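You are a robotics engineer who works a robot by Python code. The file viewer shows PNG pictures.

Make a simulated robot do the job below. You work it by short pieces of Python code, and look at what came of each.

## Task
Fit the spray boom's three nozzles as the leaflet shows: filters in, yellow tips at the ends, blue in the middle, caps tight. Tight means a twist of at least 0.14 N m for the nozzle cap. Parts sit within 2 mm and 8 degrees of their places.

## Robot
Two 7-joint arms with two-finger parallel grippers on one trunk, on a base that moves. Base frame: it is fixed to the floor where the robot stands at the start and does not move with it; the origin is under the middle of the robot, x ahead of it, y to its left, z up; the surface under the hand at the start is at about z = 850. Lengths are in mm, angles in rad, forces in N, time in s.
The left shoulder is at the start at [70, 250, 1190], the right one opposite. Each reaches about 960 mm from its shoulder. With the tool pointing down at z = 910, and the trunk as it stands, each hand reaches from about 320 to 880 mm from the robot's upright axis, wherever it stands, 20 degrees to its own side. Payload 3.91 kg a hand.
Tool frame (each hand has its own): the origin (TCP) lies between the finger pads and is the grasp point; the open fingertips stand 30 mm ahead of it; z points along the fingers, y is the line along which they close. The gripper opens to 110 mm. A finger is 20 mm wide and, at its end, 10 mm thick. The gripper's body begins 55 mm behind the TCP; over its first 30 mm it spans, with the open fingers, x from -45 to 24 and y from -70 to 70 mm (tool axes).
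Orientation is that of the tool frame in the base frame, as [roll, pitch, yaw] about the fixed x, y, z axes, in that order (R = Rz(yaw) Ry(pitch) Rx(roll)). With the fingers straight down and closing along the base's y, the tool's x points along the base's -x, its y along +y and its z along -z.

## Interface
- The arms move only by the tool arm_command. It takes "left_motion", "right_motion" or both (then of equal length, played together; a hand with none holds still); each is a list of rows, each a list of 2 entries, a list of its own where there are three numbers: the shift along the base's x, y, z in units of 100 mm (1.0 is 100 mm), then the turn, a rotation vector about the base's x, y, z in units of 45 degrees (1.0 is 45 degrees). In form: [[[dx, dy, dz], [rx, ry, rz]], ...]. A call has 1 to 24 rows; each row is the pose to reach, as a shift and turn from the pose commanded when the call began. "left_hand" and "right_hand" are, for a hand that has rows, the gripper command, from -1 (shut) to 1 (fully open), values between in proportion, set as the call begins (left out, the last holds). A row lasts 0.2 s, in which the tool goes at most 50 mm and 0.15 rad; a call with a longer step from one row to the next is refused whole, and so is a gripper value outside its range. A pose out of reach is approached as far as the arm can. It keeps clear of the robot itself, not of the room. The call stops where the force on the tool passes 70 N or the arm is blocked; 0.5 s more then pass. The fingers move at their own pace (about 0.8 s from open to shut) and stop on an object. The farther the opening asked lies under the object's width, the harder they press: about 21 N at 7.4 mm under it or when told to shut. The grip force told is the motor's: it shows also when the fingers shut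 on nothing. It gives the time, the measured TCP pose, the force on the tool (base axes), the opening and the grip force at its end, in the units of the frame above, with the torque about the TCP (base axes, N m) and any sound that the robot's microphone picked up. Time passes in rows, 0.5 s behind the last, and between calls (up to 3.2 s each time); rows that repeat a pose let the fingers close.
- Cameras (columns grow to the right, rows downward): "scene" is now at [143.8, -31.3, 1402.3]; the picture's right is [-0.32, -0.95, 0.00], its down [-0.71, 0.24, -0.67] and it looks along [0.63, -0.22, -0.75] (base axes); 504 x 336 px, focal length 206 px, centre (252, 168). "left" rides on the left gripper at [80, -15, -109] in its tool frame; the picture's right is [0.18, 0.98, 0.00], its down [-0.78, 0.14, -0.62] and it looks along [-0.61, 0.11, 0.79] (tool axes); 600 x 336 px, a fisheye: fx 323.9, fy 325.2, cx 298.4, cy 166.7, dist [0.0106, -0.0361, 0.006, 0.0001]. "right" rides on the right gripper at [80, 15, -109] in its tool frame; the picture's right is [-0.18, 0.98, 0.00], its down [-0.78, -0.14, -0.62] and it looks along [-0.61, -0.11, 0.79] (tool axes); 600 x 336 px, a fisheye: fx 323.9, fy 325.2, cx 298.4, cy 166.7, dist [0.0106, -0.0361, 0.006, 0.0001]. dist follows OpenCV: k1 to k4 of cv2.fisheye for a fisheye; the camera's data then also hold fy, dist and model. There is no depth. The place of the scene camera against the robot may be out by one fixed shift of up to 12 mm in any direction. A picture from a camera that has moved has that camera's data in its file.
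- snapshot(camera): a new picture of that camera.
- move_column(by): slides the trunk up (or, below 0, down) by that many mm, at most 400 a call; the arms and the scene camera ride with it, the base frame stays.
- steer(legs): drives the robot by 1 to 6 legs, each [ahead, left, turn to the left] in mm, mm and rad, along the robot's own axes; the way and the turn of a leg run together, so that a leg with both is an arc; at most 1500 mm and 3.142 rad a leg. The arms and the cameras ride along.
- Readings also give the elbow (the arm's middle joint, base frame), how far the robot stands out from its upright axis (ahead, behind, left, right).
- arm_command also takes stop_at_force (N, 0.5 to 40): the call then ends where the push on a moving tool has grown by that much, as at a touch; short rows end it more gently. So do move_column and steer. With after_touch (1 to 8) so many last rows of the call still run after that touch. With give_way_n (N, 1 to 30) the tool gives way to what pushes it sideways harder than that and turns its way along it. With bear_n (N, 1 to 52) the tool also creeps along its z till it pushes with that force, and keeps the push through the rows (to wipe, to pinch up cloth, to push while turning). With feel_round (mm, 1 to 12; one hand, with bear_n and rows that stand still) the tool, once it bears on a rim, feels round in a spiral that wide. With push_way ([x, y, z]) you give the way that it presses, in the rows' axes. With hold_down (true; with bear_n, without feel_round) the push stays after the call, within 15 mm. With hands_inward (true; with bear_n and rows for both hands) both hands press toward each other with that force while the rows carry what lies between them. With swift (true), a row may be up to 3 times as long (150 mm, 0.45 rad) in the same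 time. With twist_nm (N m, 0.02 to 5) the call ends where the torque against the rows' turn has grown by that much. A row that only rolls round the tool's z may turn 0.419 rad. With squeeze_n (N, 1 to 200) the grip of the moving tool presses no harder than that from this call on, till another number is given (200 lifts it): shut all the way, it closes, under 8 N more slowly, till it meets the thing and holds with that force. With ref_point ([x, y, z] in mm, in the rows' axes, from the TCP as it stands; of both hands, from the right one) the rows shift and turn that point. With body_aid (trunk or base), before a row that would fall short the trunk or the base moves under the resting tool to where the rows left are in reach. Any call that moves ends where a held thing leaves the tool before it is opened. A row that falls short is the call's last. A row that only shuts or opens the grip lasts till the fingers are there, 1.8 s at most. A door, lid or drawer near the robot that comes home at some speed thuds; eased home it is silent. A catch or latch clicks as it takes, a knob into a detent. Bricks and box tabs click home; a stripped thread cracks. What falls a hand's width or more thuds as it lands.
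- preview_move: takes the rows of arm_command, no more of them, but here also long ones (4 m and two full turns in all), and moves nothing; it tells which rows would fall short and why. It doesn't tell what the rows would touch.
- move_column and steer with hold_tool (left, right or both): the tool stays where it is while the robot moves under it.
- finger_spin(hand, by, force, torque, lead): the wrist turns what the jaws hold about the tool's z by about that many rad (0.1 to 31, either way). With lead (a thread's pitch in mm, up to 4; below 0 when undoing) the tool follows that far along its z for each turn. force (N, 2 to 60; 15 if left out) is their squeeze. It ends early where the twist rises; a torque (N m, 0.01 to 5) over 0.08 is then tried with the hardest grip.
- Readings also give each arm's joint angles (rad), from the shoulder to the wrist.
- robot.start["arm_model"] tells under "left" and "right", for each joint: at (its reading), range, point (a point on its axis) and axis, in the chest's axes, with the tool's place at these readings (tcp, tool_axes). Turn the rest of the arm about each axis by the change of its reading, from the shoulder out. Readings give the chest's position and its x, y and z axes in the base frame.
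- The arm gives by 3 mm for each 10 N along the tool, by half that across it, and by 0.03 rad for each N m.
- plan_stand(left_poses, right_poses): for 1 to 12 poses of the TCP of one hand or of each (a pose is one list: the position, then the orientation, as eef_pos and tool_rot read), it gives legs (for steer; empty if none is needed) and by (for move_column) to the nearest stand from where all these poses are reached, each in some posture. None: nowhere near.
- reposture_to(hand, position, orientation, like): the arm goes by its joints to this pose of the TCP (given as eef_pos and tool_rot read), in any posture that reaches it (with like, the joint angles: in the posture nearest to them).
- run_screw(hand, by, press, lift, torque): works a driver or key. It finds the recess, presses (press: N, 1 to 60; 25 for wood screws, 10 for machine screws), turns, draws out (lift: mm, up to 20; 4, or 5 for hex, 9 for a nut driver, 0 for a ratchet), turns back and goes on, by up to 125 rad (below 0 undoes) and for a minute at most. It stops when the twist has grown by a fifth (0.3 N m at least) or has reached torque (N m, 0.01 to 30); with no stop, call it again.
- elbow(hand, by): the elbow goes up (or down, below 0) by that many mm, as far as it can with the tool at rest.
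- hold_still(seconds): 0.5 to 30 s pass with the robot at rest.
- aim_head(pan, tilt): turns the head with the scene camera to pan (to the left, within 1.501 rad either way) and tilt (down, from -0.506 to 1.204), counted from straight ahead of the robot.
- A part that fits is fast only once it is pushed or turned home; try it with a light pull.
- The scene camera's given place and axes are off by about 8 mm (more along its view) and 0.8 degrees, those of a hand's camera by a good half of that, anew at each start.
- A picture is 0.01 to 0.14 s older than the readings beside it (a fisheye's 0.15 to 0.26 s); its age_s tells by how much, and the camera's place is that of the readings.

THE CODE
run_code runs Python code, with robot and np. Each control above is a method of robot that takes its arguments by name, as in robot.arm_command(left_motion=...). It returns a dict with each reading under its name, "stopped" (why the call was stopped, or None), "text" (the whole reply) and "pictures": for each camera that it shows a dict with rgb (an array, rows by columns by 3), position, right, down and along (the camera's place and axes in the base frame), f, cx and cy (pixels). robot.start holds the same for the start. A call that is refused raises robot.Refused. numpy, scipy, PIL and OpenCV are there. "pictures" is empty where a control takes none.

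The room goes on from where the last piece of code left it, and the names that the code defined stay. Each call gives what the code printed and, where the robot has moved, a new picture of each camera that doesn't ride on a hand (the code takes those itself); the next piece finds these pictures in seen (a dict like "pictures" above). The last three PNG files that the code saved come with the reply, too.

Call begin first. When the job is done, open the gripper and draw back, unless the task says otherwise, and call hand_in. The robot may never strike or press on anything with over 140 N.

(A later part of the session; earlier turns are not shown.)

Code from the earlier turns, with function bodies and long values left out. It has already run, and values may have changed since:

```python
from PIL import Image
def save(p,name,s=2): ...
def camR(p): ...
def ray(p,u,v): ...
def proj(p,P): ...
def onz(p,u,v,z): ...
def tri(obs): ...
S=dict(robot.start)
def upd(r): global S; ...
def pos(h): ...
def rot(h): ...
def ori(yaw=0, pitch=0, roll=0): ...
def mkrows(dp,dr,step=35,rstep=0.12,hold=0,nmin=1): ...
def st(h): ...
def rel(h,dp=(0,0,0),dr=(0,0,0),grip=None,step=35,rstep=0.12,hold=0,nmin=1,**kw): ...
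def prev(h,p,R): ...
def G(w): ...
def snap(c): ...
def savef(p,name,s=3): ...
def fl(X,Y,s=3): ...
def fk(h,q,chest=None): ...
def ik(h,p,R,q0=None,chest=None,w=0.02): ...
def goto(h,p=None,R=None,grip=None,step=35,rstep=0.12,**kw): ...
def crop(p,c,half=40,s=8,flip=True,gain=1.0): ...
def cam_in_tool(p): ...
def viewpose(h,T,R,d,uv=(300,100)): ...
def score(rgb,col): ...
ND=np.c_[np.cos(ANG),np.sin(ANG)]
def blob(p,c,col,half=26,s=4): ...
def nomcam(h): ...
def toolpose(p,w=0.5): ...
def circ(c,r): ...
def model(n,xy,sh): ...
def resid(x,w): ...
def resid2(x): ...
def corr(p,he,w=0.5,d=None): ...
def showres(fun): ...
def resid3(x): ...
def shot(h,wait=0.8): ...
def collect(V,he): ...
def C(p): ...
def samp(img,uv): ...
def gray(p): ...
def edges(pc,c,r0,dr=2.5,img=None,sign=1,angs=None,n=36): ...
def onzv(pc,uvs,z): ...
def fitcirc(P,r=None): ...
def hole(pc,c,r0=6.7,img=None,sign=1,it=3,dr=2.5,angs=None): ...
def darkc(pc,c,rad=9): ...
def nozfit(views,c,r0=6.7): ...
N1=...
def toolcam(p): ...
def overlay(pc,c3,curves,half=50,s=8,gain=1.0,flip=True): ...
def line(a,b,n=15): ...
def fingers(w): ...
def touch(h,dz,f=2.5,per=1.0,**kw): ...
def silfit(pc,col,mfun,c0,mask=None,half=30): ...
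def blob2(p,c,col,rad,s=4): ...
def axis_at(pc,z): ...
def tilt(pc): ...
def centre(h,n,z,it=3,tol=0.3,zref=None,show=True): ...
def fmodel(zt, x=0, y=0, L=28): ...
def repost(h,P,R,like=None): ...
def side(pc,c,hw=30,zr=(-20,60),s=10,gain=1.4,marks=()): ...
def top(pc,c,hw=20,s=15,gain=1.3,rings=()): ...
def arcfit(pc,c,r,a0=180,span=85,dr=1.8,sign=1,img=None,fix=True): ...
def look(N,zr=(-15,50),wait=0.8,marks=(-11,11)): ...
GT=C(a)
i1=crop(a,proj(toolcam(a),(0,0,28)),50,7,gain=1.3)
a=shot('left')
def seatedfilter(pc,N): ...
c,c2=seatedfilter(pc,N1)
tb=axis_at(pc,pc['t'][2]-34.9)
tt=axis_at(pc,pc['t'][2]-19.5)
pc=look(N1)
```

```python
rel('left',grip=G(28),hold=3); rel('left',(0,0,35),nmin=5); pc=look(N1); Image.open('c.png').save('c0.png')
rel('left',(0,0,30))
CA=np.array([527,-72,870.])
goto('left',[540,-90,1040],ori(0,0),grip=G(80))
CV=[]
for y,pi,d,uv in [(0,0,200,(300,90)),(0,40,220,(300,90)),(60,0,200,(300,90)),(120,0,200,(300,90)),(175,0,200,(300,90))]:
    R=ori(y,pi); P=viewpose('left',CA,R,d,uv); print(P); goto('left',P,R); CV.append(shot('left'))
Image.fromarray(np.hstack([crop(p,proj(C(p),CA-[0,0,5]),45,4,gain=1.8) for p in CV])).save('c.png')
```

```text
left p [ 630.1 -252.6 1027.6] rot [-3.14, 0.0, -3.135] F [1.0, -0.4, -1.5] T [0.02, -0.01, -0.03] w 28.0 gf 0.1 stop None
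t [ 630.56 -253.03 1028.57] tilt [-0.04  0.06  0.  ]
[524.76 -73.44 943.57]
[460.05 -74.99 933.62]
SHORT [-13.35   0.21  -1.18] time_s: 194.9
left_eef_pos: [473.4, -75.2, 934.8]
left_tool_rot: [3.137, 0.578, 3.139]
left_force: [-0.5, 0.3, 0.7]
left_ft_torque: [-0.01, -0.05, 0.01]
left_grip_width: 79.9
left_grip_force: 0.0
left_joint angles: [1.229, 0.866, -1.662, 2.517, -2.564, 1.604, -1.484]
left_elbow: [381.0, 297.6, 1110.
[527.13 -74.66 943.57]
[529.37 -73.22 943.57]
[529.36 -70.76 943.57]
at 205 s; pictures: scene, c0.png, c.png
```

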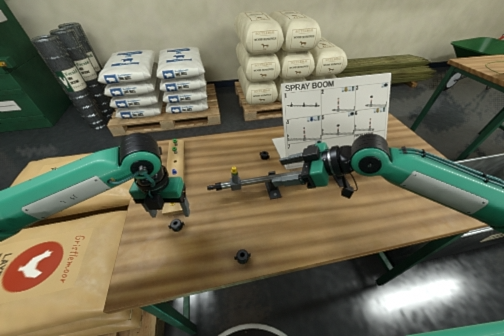

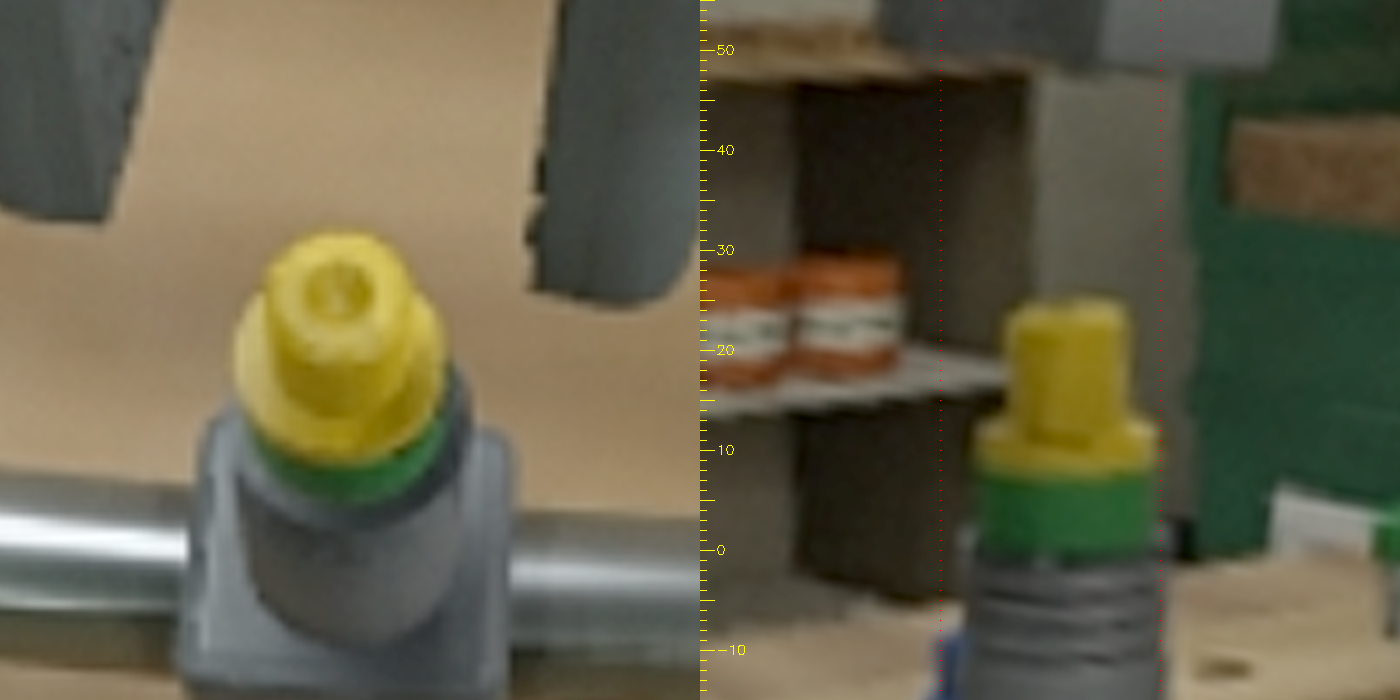

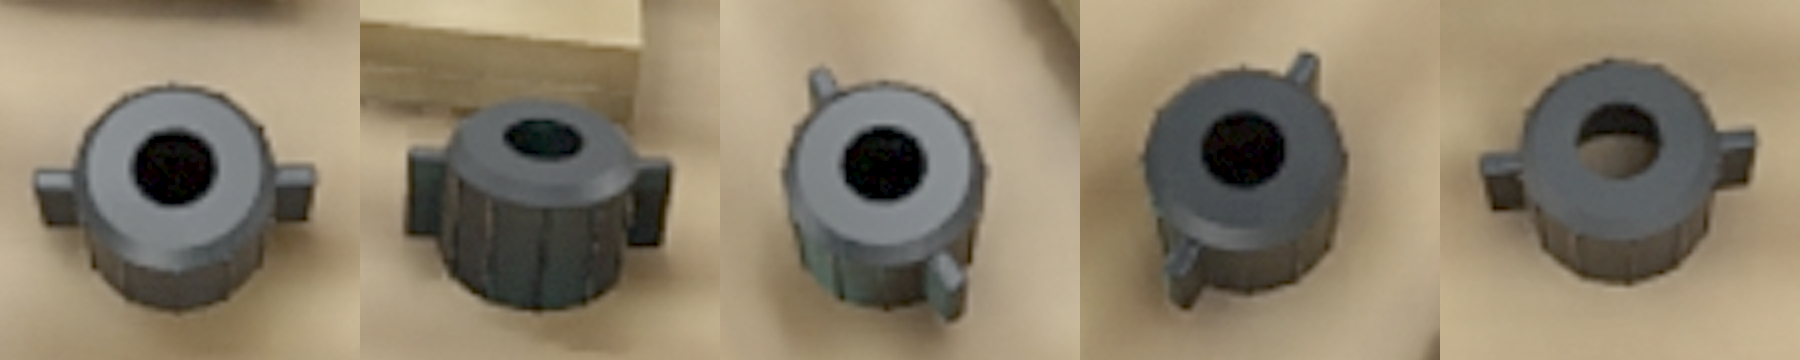

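```python
CA=np.array([527,-72,874.])
for k in range(2):
    CA,res=nozfit(CV[:4],CA,6.5); print(CA,res)
Image.fromarray(np.hstack([top(C(CV[0]),CA,28,10,1.8,rings=(6.5,15)),top(C(CV[2]),CA,28,10,1.8,rings=(6.5,15)),side(C(CV[1]),(*CA[:2],850),28,(-15,41),10,1.8)])).save('c.png')
```

```text
[524.99 -71.68 874.  ] 6.65 0.1
   [525.18 -72.17 874.  ] 6.61 0.15
   [524.42 -72.52 874.  ] 6.59 0.1
   [524.55 -72.7  874.  ] 6.61 0.1
[524.63 -72.3  874.2 ] [array([-0.9, -0.6]), array([-0.1, -0.2]), array([-0.2,  0.5]), array([-0.5,  0.5])]
   [524.9 -71.7 874.2] 6.64 0.1
   [524.86 -72.2  874.2 ] 6.6 0.13
   [524.39 -72.61 874.2 ] 6.58 0.09
   [524.61 -72.76 874.2 ] 6.61 0.1
[524.63 -72.3  874.19] [array([-0.9, -0.6]), array([-0.1, -0.2]), array([-0.2,  0.6]), array([-0.5,  0.5])]
at 205 s; pictures: c.png
```

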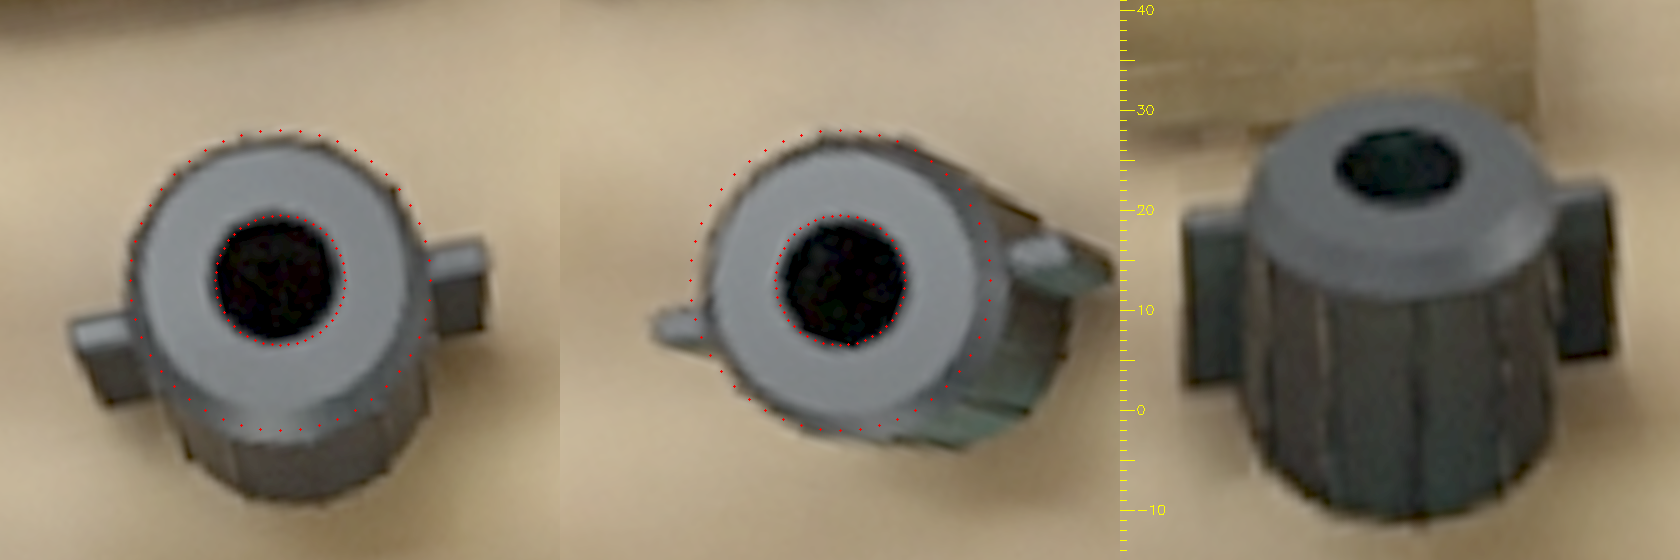

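```python
def capc(pc,c):
    cc,r,res=hole(pc,darkc(pc,c,9),6.6); return cc,r,res
def centre_cap(c,z,it=3,tol=0.3):
    for k in range(it):
        pc=C(shot('left')); cc,r,res=capc(pc,c); d=(cc-axis_at(pc,c[2]))[:2]; dz=z-pc['t'][2]
        print('cap',cc,round(r,2),round(res,2),'off',d,'z',pc['t'][2].round(2),'tilt',tilt(pc))
        if (np.abs(d).max()<tol and abs(dz)<0.8) or k==it-1: break
        rel('left',(*(d*0.85),dz if abs(dz)>0.8 else 0))
    Image.fromarray(top(pc,cc,35,10,1.6,rings=(6.6,))).save('c.png'); return pc,cc
goto('left',[*CA[:2],943],ori(101,0),grip=G(54)); goto('left',[*CA[:2],912],ori(101,0))
pc,cc=centre_cap(CA,912,2); i1=np.array(Image.open('c.png'))
rel('left',(0,0,889-pc['t'][2]),nmin=5,stop_at_force=5); st('left')
pc,cc=centre_cap(CA,889)
Image.fromarray(np.hstack([i1,np.array(Image.open('c.png'))])).save('c.png')
```

```text
cap [524.43 -72.29 874.19] 6.64 0.06 off [-0.94 -0.86] z 912.86 tilt [ 0.07 -0.12 -0.  ]
cap [523.98 -72.72 874.19] 6.59 0.1 off [-0.62 -0.09] z 911.35 tilt [ 0.1  -0.11 -0.  ]
left p [523.5 -72.1 887.5] rot [-3.14, 0.001, -1.38] F [0.2, 0.6, -0.6] T [0.01, -0.02, 0.0] w 53.9 gf 0.0 stop None
cap [524.16 -72.44 874.19] 6.59 0.1 off [-0.35  0.  ] z 888.56 tilt [ 0.07 -0.1  -0.  ]
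cap [524.14 -72.43 874.19] 6.57 0.07 off [-0.35 -0.05] z 888.56 tilt [ 0.07 -0.1  -0.  ]
cap [524.14 -72.41 874.19] 6.59 0.05 off [-0.36 -0.02] z 888.56 tilt [ 0.07 -0.1  -0.  ]
at 214 s; pictures: scene, c.png
```

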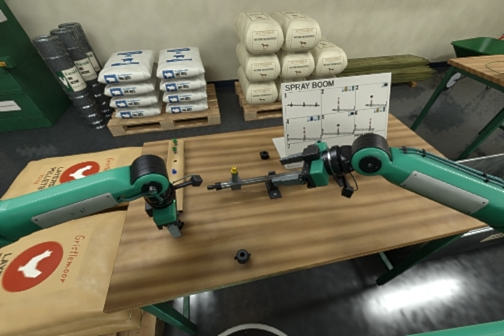

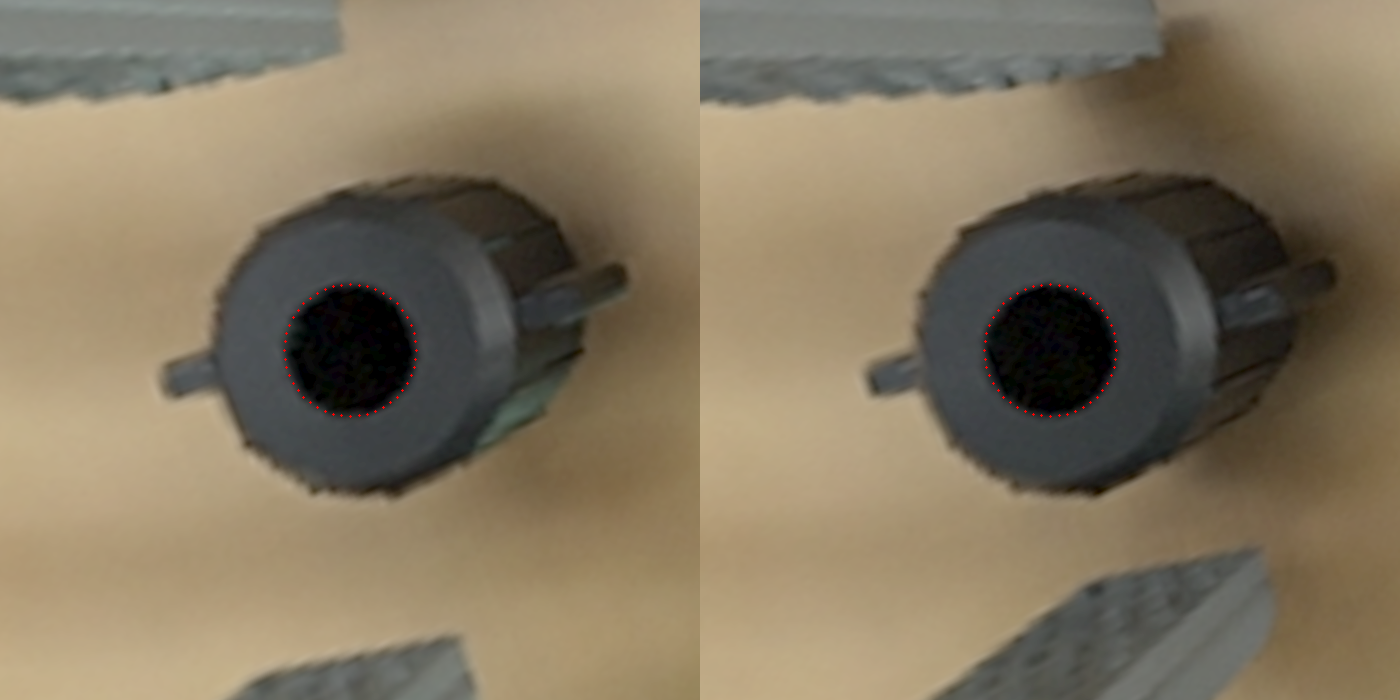

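```python
rel('left',grip=-1,squeeze_n=14,hold=8); a=shot('left'); st('left'); pc=C(a); cc,r,res=capc(pc,CA); print(cc,r,cc-axis_at(pc,CA[2]),pc['t'])
ZC=pc['t'][2]-CA[2]
def heldcap(pc):
    c=axis_at(pc,pc['t'][2]-ZC); cc,r,res=hole(pc,c,6.6,sign=0,dr=1.5); loc=pc['R'].inv().apply(cc-pc['t']); print('held cap (tool)',loc,round(r,2),round(res,2)); return loc
heldcap(pc)
rel('left',(0,0,20),nmin=5,stop_at_force=6); rel('left',(0,0,150)); 
goto('left',[560,-130,1060],ori(180,0)); goto('left',[*N1[:2],1060],ori(180,0)); goto('left',[*N1[:2],1040],ori(180,0)); 
pc=look(N1,zr=(0,70)); heldcap(pc); print(S['left_joint angles'])
```

```text
left p [523.1 -72.1 887.6] rot [3.139, 0.003, -1.38] F [-0.6, 0.4, 0.5] T [0.0, -0.04, -0.02] w 29.3 gf 13.3 stop None
[523.97 -72.52 874.19] 6.602611883551619 [-0.03  0.01 -0.  ] [524.05 -72.57 887.96]
held cap (tool) [-0.02  0.04 13.76] 6.6 0.1
left p [ 631.2 -254.1 1040.2] rot [3.14, -0.003, 0.003] F [0.7, 0.4, -0.2] T [0.01, 0.05, -0.02] w 29.3 gf 12.8 stop None
t [ 631.41 -254.21 1040.22] tilt [-0.07 -0.08 -0.  ]
held cap (tool) [ 0.71 -0.05 13.76] 6.17 0.14
[1.51, 0.286, -1.431, 1.611, -1.628, 1.693, 1.316]
at 227 s; pictures: scene, c.png
```

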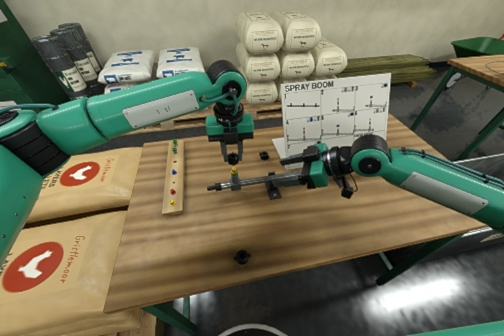

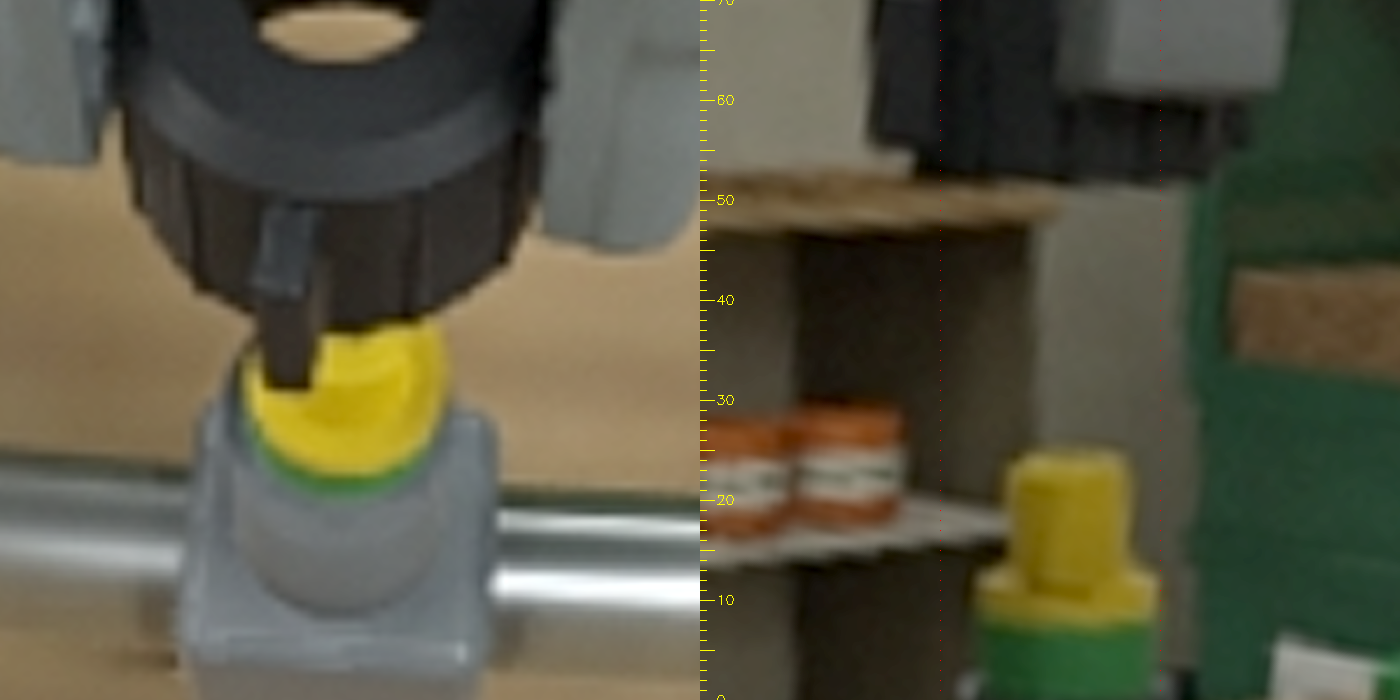

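```python
print('flange',arcfit(pc,(*N1[:2],N1[2]+11),8.75,a0=0,span=80,sign=-1,img=pc['rgb'][...,0].astype(float)),'axis',axis_at(pc,960))
i1=top(pc,axis_at(pc,N1[2]+11),17.5,20,rings=(8.75,)); i2=top(pc,axis_at(pc,pc['t'][2]-ZC),17.5,20,gain=1.8,rings=(6.6,))
Image.fromarray(np.hstack([i1,i2])).save('c0.png')
rel('left',(-0.2,0.7,-26),nmin=6,stop_at_force=3); pc=look(N1,marks=(-14,16.5))
```

```text
flange (array([ 632.84, -253.42,  960.54]), np.float64(6.0), np.float64(0.08493618538230407)) axis [ 631.52 -254.32  960.  ]
left p [ 631.1 -253.8 1015.1] rot [3.14, -0.003, 0.003] F [1.0, 0.1, -0.3] T [0.03, -0.01, 0.01] w 29.3 gf 12.7 stop None
t [ 631.19 -254.03 1015.16] tilt [-0.1  -0.12 -0.  ]
at 229 s; pictures: scene, c0.png, c.png
```

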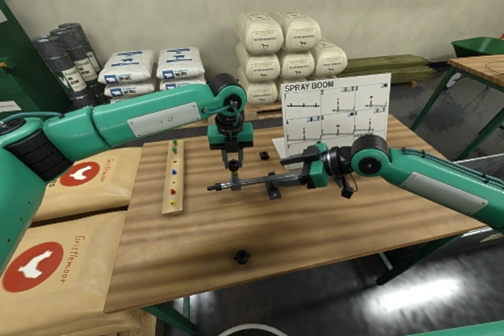

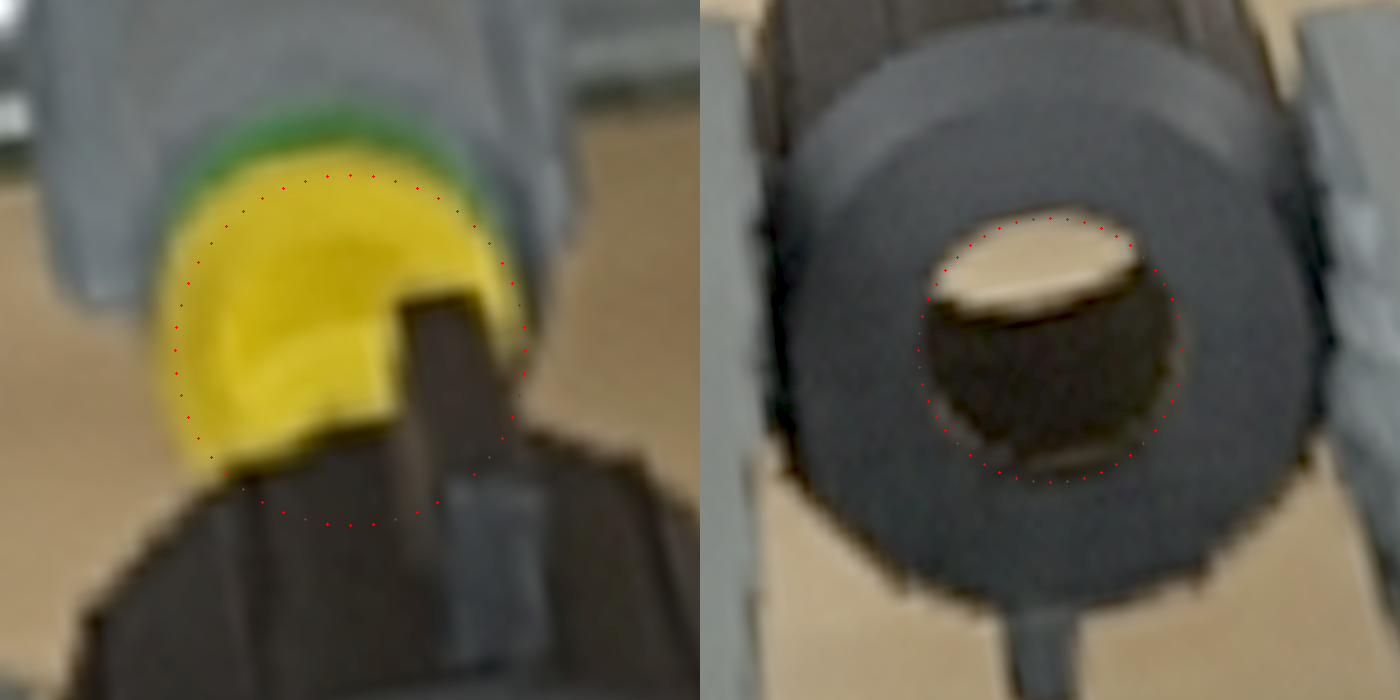

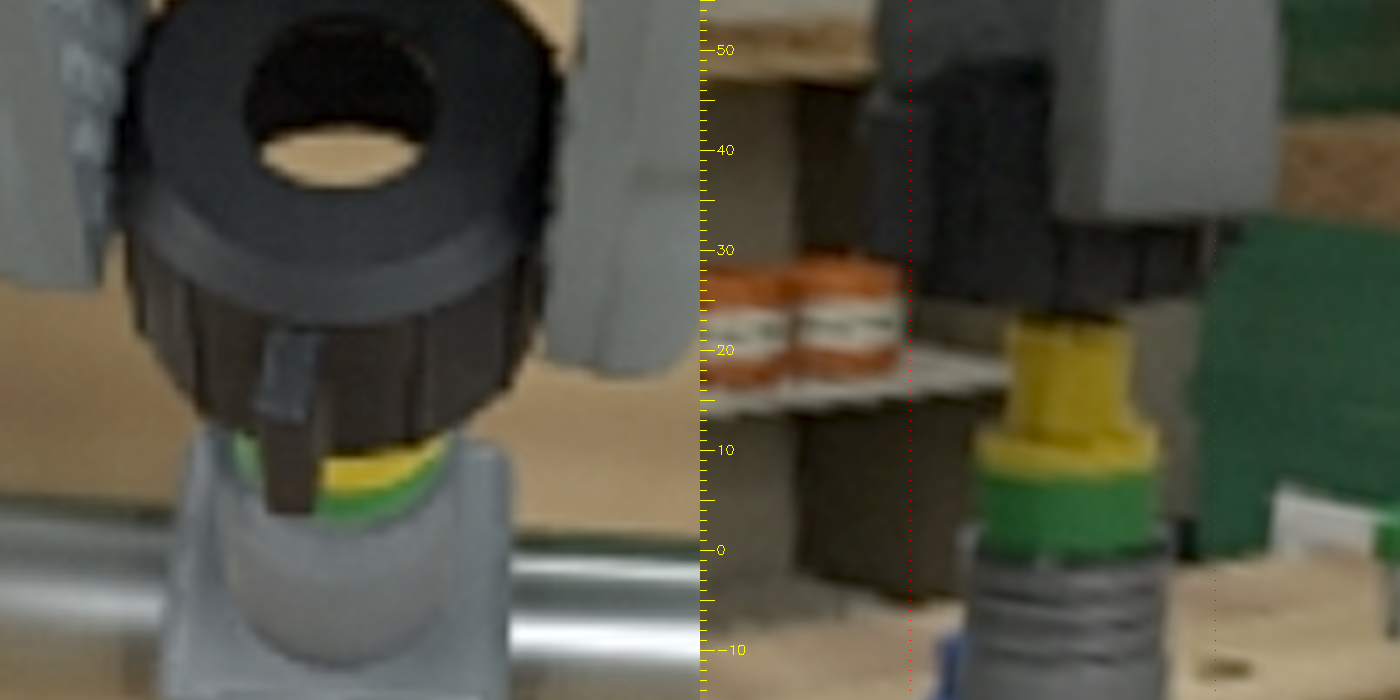

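```python
r=rel('left',(0,0.6,-20),nmin=10,stop_at_force=3); st('left')
if not r['stopped']:
    r=touch('left',-16,3,0.7); st('left')
pc=look(N1,marks=(-14,16.5))
```

```text
left p [ 630.  -253.7  994.2] rot [3.14, -0.003, 0.003] F [0.1, 0.4, -0.5] T [0.02, 0.0, 0.03] w 29.3 gf 12.7 stop None
left p [ 629.6 -253.4  989.1] rot [3.14, -0.003, 0.003] F [-0.2, 0.1, 0.6] T [-0.01, -0.01, 0.02] w 29.3 gf 12.9 stop stopped in row 11 (left hand): the force on the tool changed by as much as was asked; the commanded pose now lies on the row's line, as far along as the tool got
left p [ 629.5 -253.4  989.1] rot [3.14, -0.003, 0.003] F [-0.7, -0.1, 0.2] T [0.01, -0.01, -0.01] w 29.3 gf 12.6 stop None
t [ 630.4  -253.28  989.37] tilt [-0.02 -0.07 -0.  ]
at 236 s; pictures: scene, c.png
```

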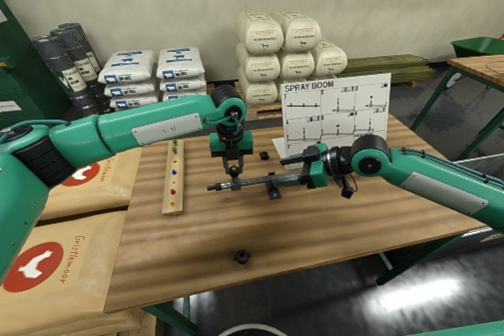

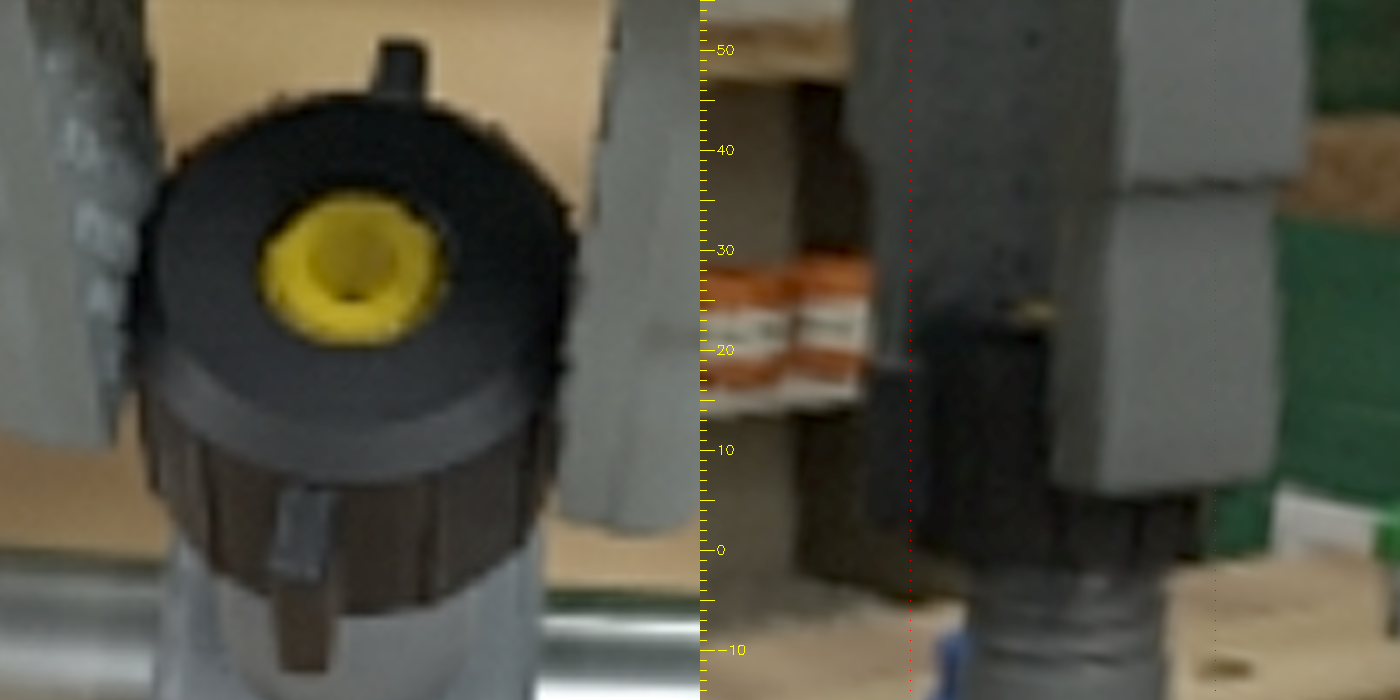

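```python
rel('left',(0.8,-0.2,0.5),nmin=2); 
r=touch('left',-8,4,0.5); st('left')
pc=look(N1,marks=(-14,16.5))
```

```text
left p [ 630.7 -255.5  985.1] rot [3.14, -0.001, 0.003] F [-0.3, -0.7, 0.1] T [-0.03, 0.04, -0.03] w 29.3 gf 13.2 stop stopped in row 6 (left hand): the force on the tool changed by as much as was asked; the commanded pose now lies on the row's line, as far along as the tool got
left p [ 630.7 -255.5  985.1] rot [3.14, -0.001, 0.003] F [-0.6, -0.1, -0.5] T [-0.01, 0.05, -0.04] w 29.3 gf 12.6 stop None
t [ 631.08 -255.33  985.82] tilt [-0.1  -0.03 -0.  ]
at 239 s; pictures: scene, c.png
```

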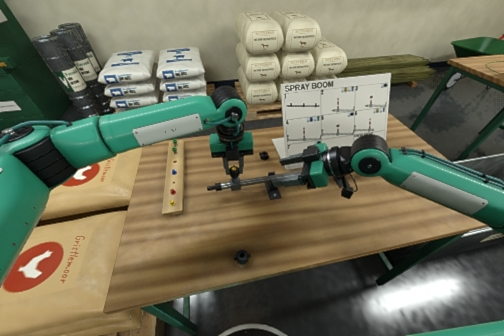

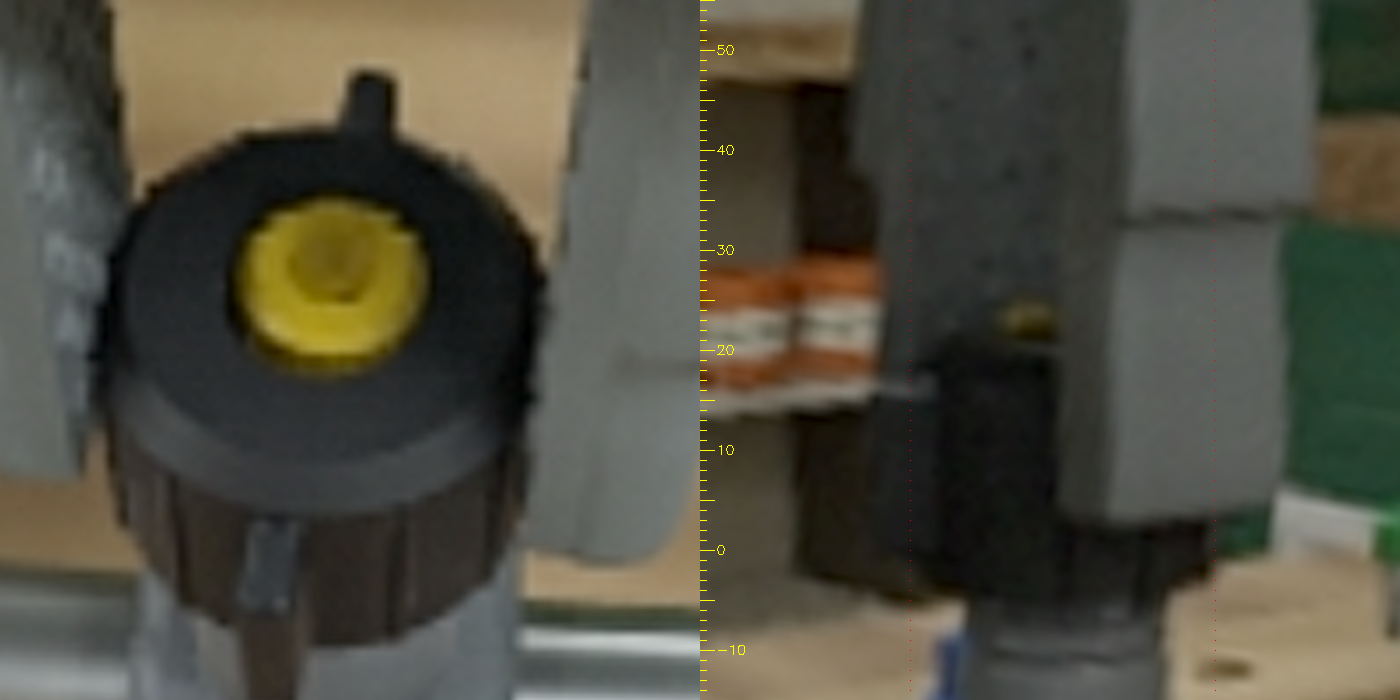

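```python
def yaw(h='left'): return (np.degrees(S[h+'_tool_rot'][2])+180+90)%360-90
def twist(deg,nm=0.1,bear=4,n=24,**kw):
    rows=[[[0,0,0],[0,0,float(deg/45*i/n)]] for i in range(1,n+1)]
    a=dict(left_motion=rows,**kw)
    if nm: a['twist_nm']=nm
    if bear: a['bear_n']=bear
    r=upd(robot.arm_command(**a)); 
    print('yaw',round(yaw(),1),'p',pos('left'),'F',S['left_force'],'T',S['left_ft_torque'],'w',S['left_grip_width'],'stop',r['stopped'],{k:r[k] for k in r if 'sound' in k or 'heard' in k or 'micro' in k}); return r
r=twist(-90,0.12,4,18); print(r['text'])
pc=look(N1,marks=(-14,16.5))
```

```text
yaw 90.3 p [ 630.8 -254.9  985.6] F [-0.6, -0.5, 2.3] T [-0.08, 0.01, 0.04] w 29.3 stop None {}
time_s: 242.7
left_eef_pos: [630.8, -254.9, 985.6]
left_tool_rot: [3.139, -0.001, -1.565]
left_force: [-0.6, -0.5, 2.3]
left_ft_torque: [-0.08, 0.01, 0.04]
left_grip_width: 29.3
left_grip_force: 12.7
left_joint angles: [1.475, 0.29, -1.527, 1.604, -1.663, 1.59, -0.258]
left_elbow: [512.4, 98.7, 1171.8]
right_eef_pos: [560.7, -393.0, 1022.1]
right_tool_rot: [3.137, 1.013, -2.012]
right_force: [-0.5, -0.3, 0.1]
right_ft_torque: [0.0, -0.03, -0.03]
right_grip_width: 69.9
right_grip_force: 0.0
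right_joint angles: [0.791, 1.073, -0.923, 2.234, 1.401, -0.723, -0.171]
right_elbow: [281.3, -843.1, 1074.6]
left joints allow a turn about the tool's z of: [2.618, -3.316]
trunk travel left (down, up): [-643.0, 297.0]
robot x, y, heading: [55.9, -249.2, 0.008]
stands out: [631.0, 290.0, 409.0, 677.0]
chest position: [58.9, -248.7, 1207.5]
chest axes: [[1.0, 0.0036, -0.0035], [-0.0036, 1.0, 0.0012], [0.0035, -0.0012, 1.0]]
head pan, tilt: [-0.099, 0.799]
left p [ 630.8 -254.9  985.6] rot [3.139, -0.001, -1.567] F [-1.1, -1.0, 1.5] T [-0.06, -0.01, -0.02] w 29.3 gf 12.6 stop None
t [ 630.66 -254.52  985.96] tilt [0.01 0.11 0.  ]
at 244 s; pictures: scene, c.png
```

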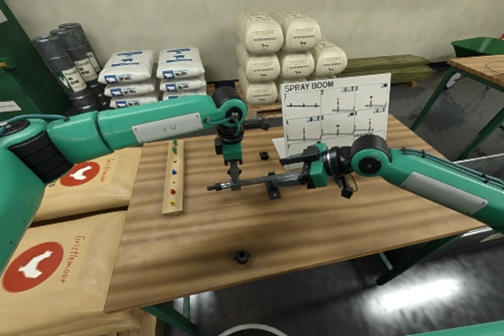

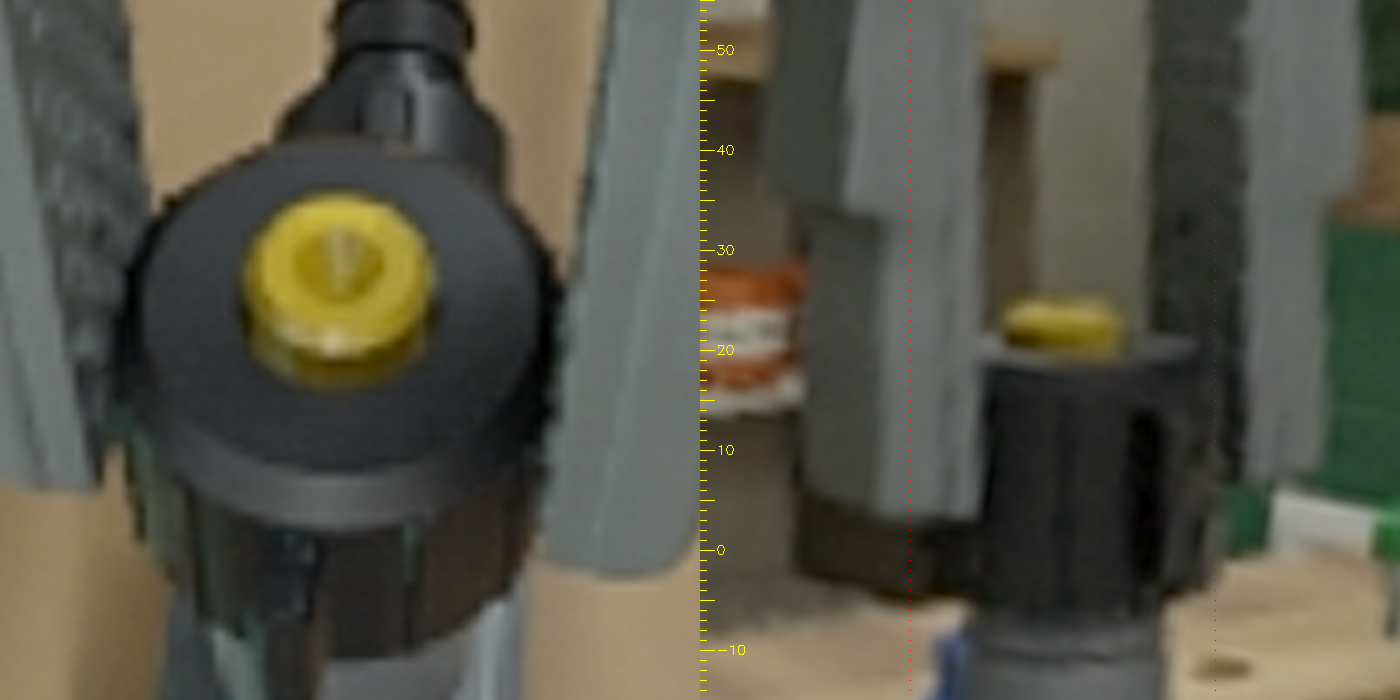

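```python
r=twist(-135,0.12,4,24)
pc=look(N1,marks=(-14,16.5))
```

```text
yaw -44.7 p [ 630.  -254.4  984.6] F [-0.6, -0.3, 4.9] T [-0.01, 0.01, 0.02] w 29.3 stop None {}
left p [ 630.  -254.4  984.6] rot [3.141, -0.002, 2.359] F [-1.9, -0.6, 5.5] T [0.0, 0.01, 0.04] w 29.3 gf 13.0 stop None
t [ 630.33 -253.79  985.22] tilt [ 0.06  0.05 -0.  ]
at 249 s; pictures: scene, c.png
```

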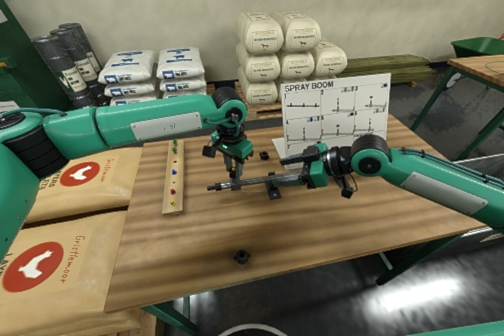

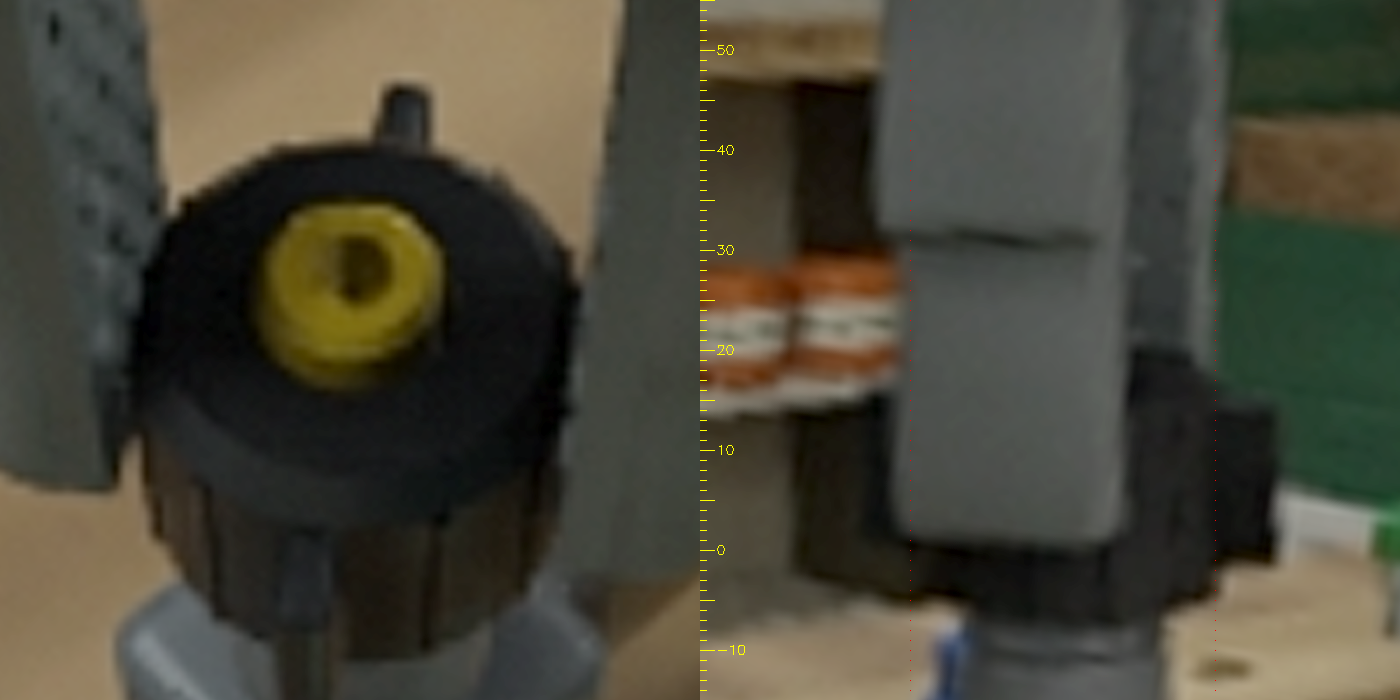

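```python
def regrip(sq=14,back=180):
    fz=S['left_force'][2]
    rel('left',(0,0,max(0,fz)*0.3))
    rel('left',grip=G(55),hold=3)
    rel('left',dr=(0,0,np.radians(back)),rstep=0.25,hold=1)
    rel('left',grip=-1,squeeze_n=sq,hold=7)
    print('regrip yaw',round(yaw(),1),'p',pos('left'),'F',S['left_force'],'T',S['left_ft_torque'],'w',S['left_grip_width'])
regrip()
r=twist(-180,0.11,3,24)
pc=look(N1,marks=(-14,16.5)); Image.open('c.png').save('c0.png')
if not r['stopped']:
    regrip(); r=twist(-180,0.11,3,24); pc=look(N1,marks=(-14,16.5))
```

```text
regrip yaw 135.4 p [ 630.5 -254.6  984.1] F [-0.8, -0.8, -0.8] T [-0.04, 0.03, 0.02] w 29.3
yaw -44.9 p [ 630.  -253.5  981.6] F [0.0, -0.3, 2.4] T [0.0, -0.02, 0.02] w 29.3 stop None {}
left p [ 630.  -253.5  981.6] rot [3.139, 0.0, 2.36] F [-1.0, 0.0, 2.1] T [-0.04, -0.03, -0.05] w 29.3 gf 12.6 stop None
t [ 630.38 -253.35  982.78] tilt [ 0.1  -0.02 -0.  ]
regrip yaw 135.1 p [ 630.4 -253.3  982.7] F [-0.1, -0.2, -0.5] T [0.01, -0.01, -0.01] w 29.0
yaw -45.1 p [ 629.7 -254.7  981.7] F [-0.3, 0.3, 2.4] T [-0.03, -0.06, 0.03] w 29.0 stop None {}
left p [ 629.7 -254.7  981.7] rot [3.14, -0.001, 2.355] F [1.2, -0.6, 2.8] T [-0.04, -0.07, 0.0] w 29.0 gf 12.4 stop None
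t [ 630.7  -254.01  981.66] tilt [ 0.13 -0.03 -0.  ]
at 276 s; pictures: scene, c0.png, c.png
```

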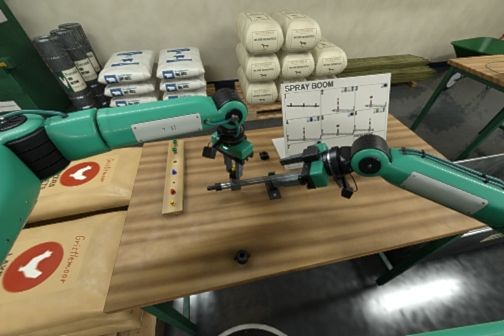

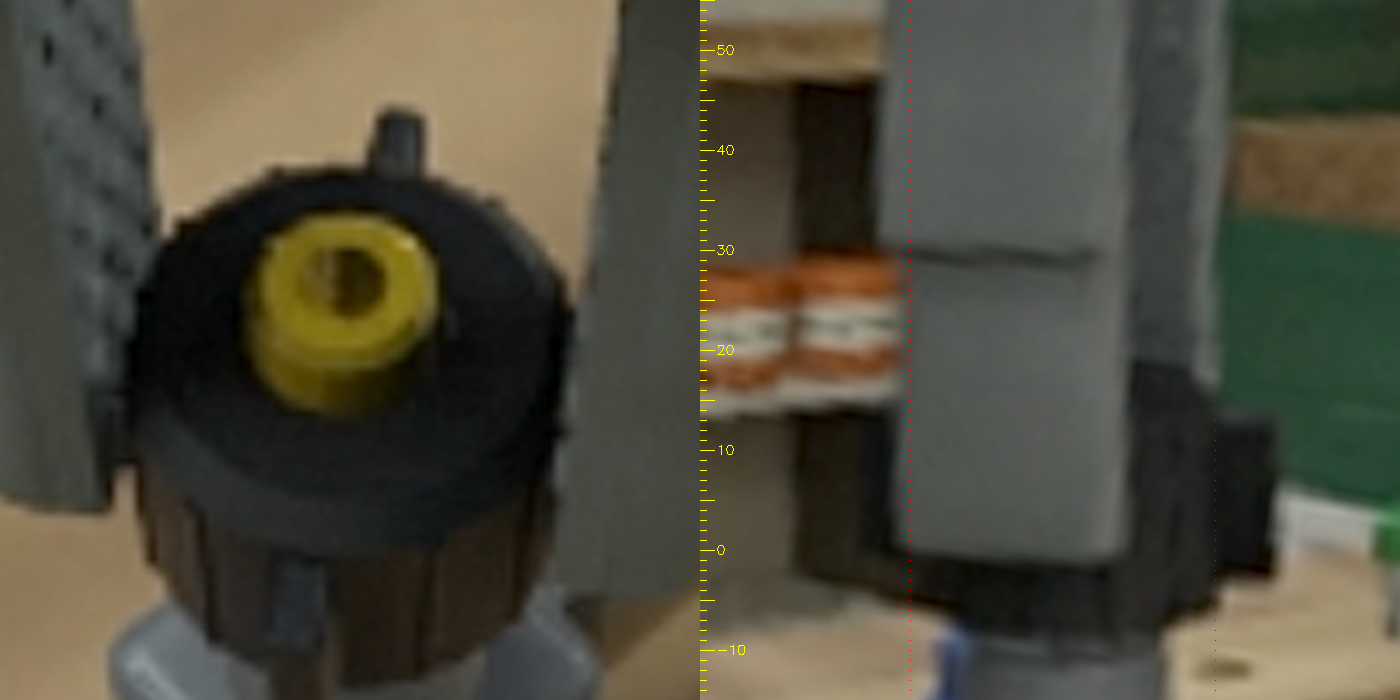

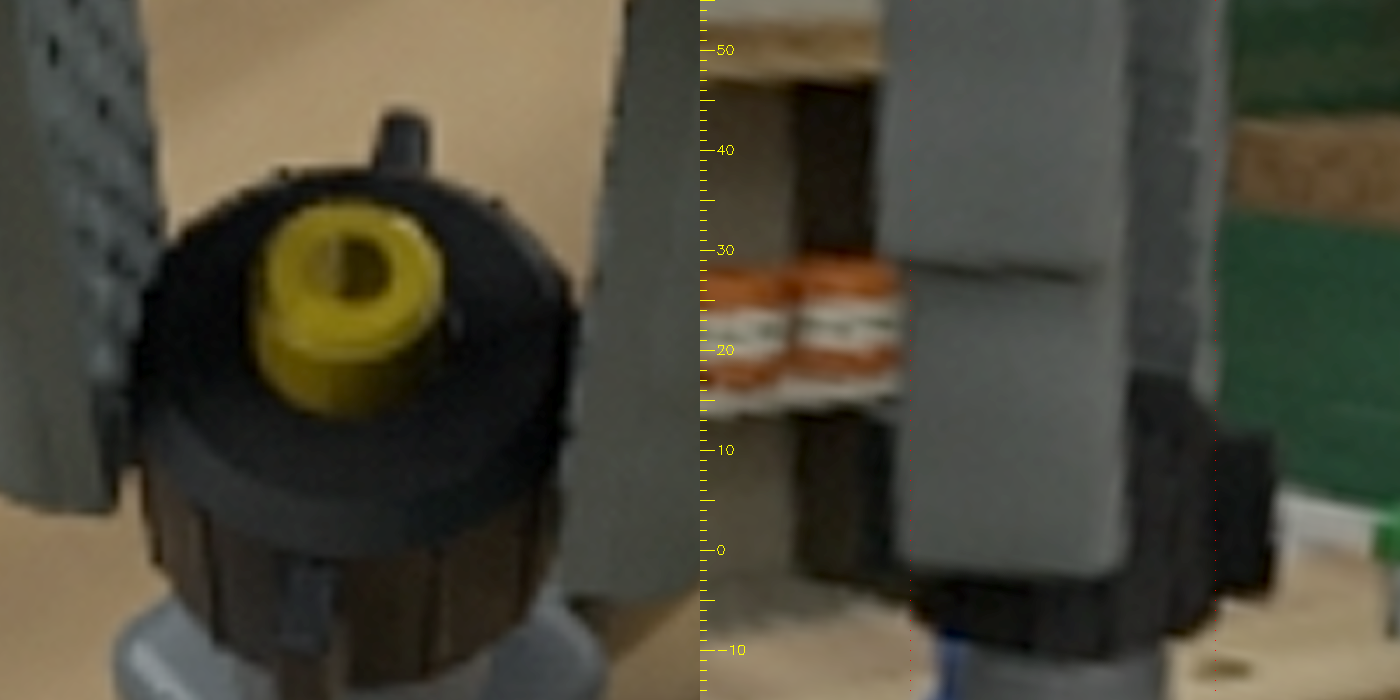

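```python
def stroke(nm=0.11,parts=2):
    for k in range(parts):
        r=twist(-180/parts,nm,3,24)
        if r['stopped']: break
    return r
regrip(); r=stroke()
if not r['stopped']:
    regrip(); r=stroke()
print(r['text'][:600])
pc=look(N1,marks=(-14,16.5))
```

```text
regrip yaw 135.2 p [ 629.  -254.9  982.2] F [-0.8, -3.8, 0.8] T [0.02, -0.05, 0.03] w 29.4
yaw 45.4 p [ 630.5 -254.6  980.4] F [-1.2, -2.9, 1.2] T [-0.18, 0.04, 0.05] w 29.4 stop None {}
yaw 15.3 p [ 630.7 -254.6  980.1] F [-1.5, -0.3, 0.2] T [-0.02, 0.01, -0.12] w 29.4 stop stopped in row 9 (left hand): the torque grew by the amount asked; the commanded pose is now the measured one {}
time_s: 291.6
left_eef_pos: [630.7, -254.6, 980.1]
left_tool_rot: [3.14, -0.004, -2.875]
left_force: [-1.5, -0.3, 0.2]
left_ft_torque: [-0.02, 0.01, -0.12]
left_grip_width: 29.4
left_grip_force: 12.5
left_joint angles: [1.48, 0.291, -1.545, 1.604, -1.658, 1.573, -1.566]
left_elbow: [511.7, 101.5, 1172.1]
right_eef_pos: [560.8, -392.9, 1022.1]
right_tool_rot: [3.137, 1.013, -2.012]
right_force: [-0.2, 0.1, 0.4]
right_ft_torque: [0.0, 0.01, -0.01]
right_grip_width: 69.9
right_grip_force: 0.0
right_joint angles: [0.791, 1.073, -0.923, 2.234, 1.401, -0.723, -0.171]
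right_elbow: [282.3, -841.1, 107
left p [ 630.7 -254.6  980.1] rot [3.14, -0.004, -2.873] F [-1.0, -1.3, -0.3] T [-0.08, 0.01, -0.1] w 29.4 gf 12.7 stop None
t [ 630.37 -254.07  980.59] tilt [-0.03  0.19 -0.  ]
at 292 s; pictures: scene, c.png
```

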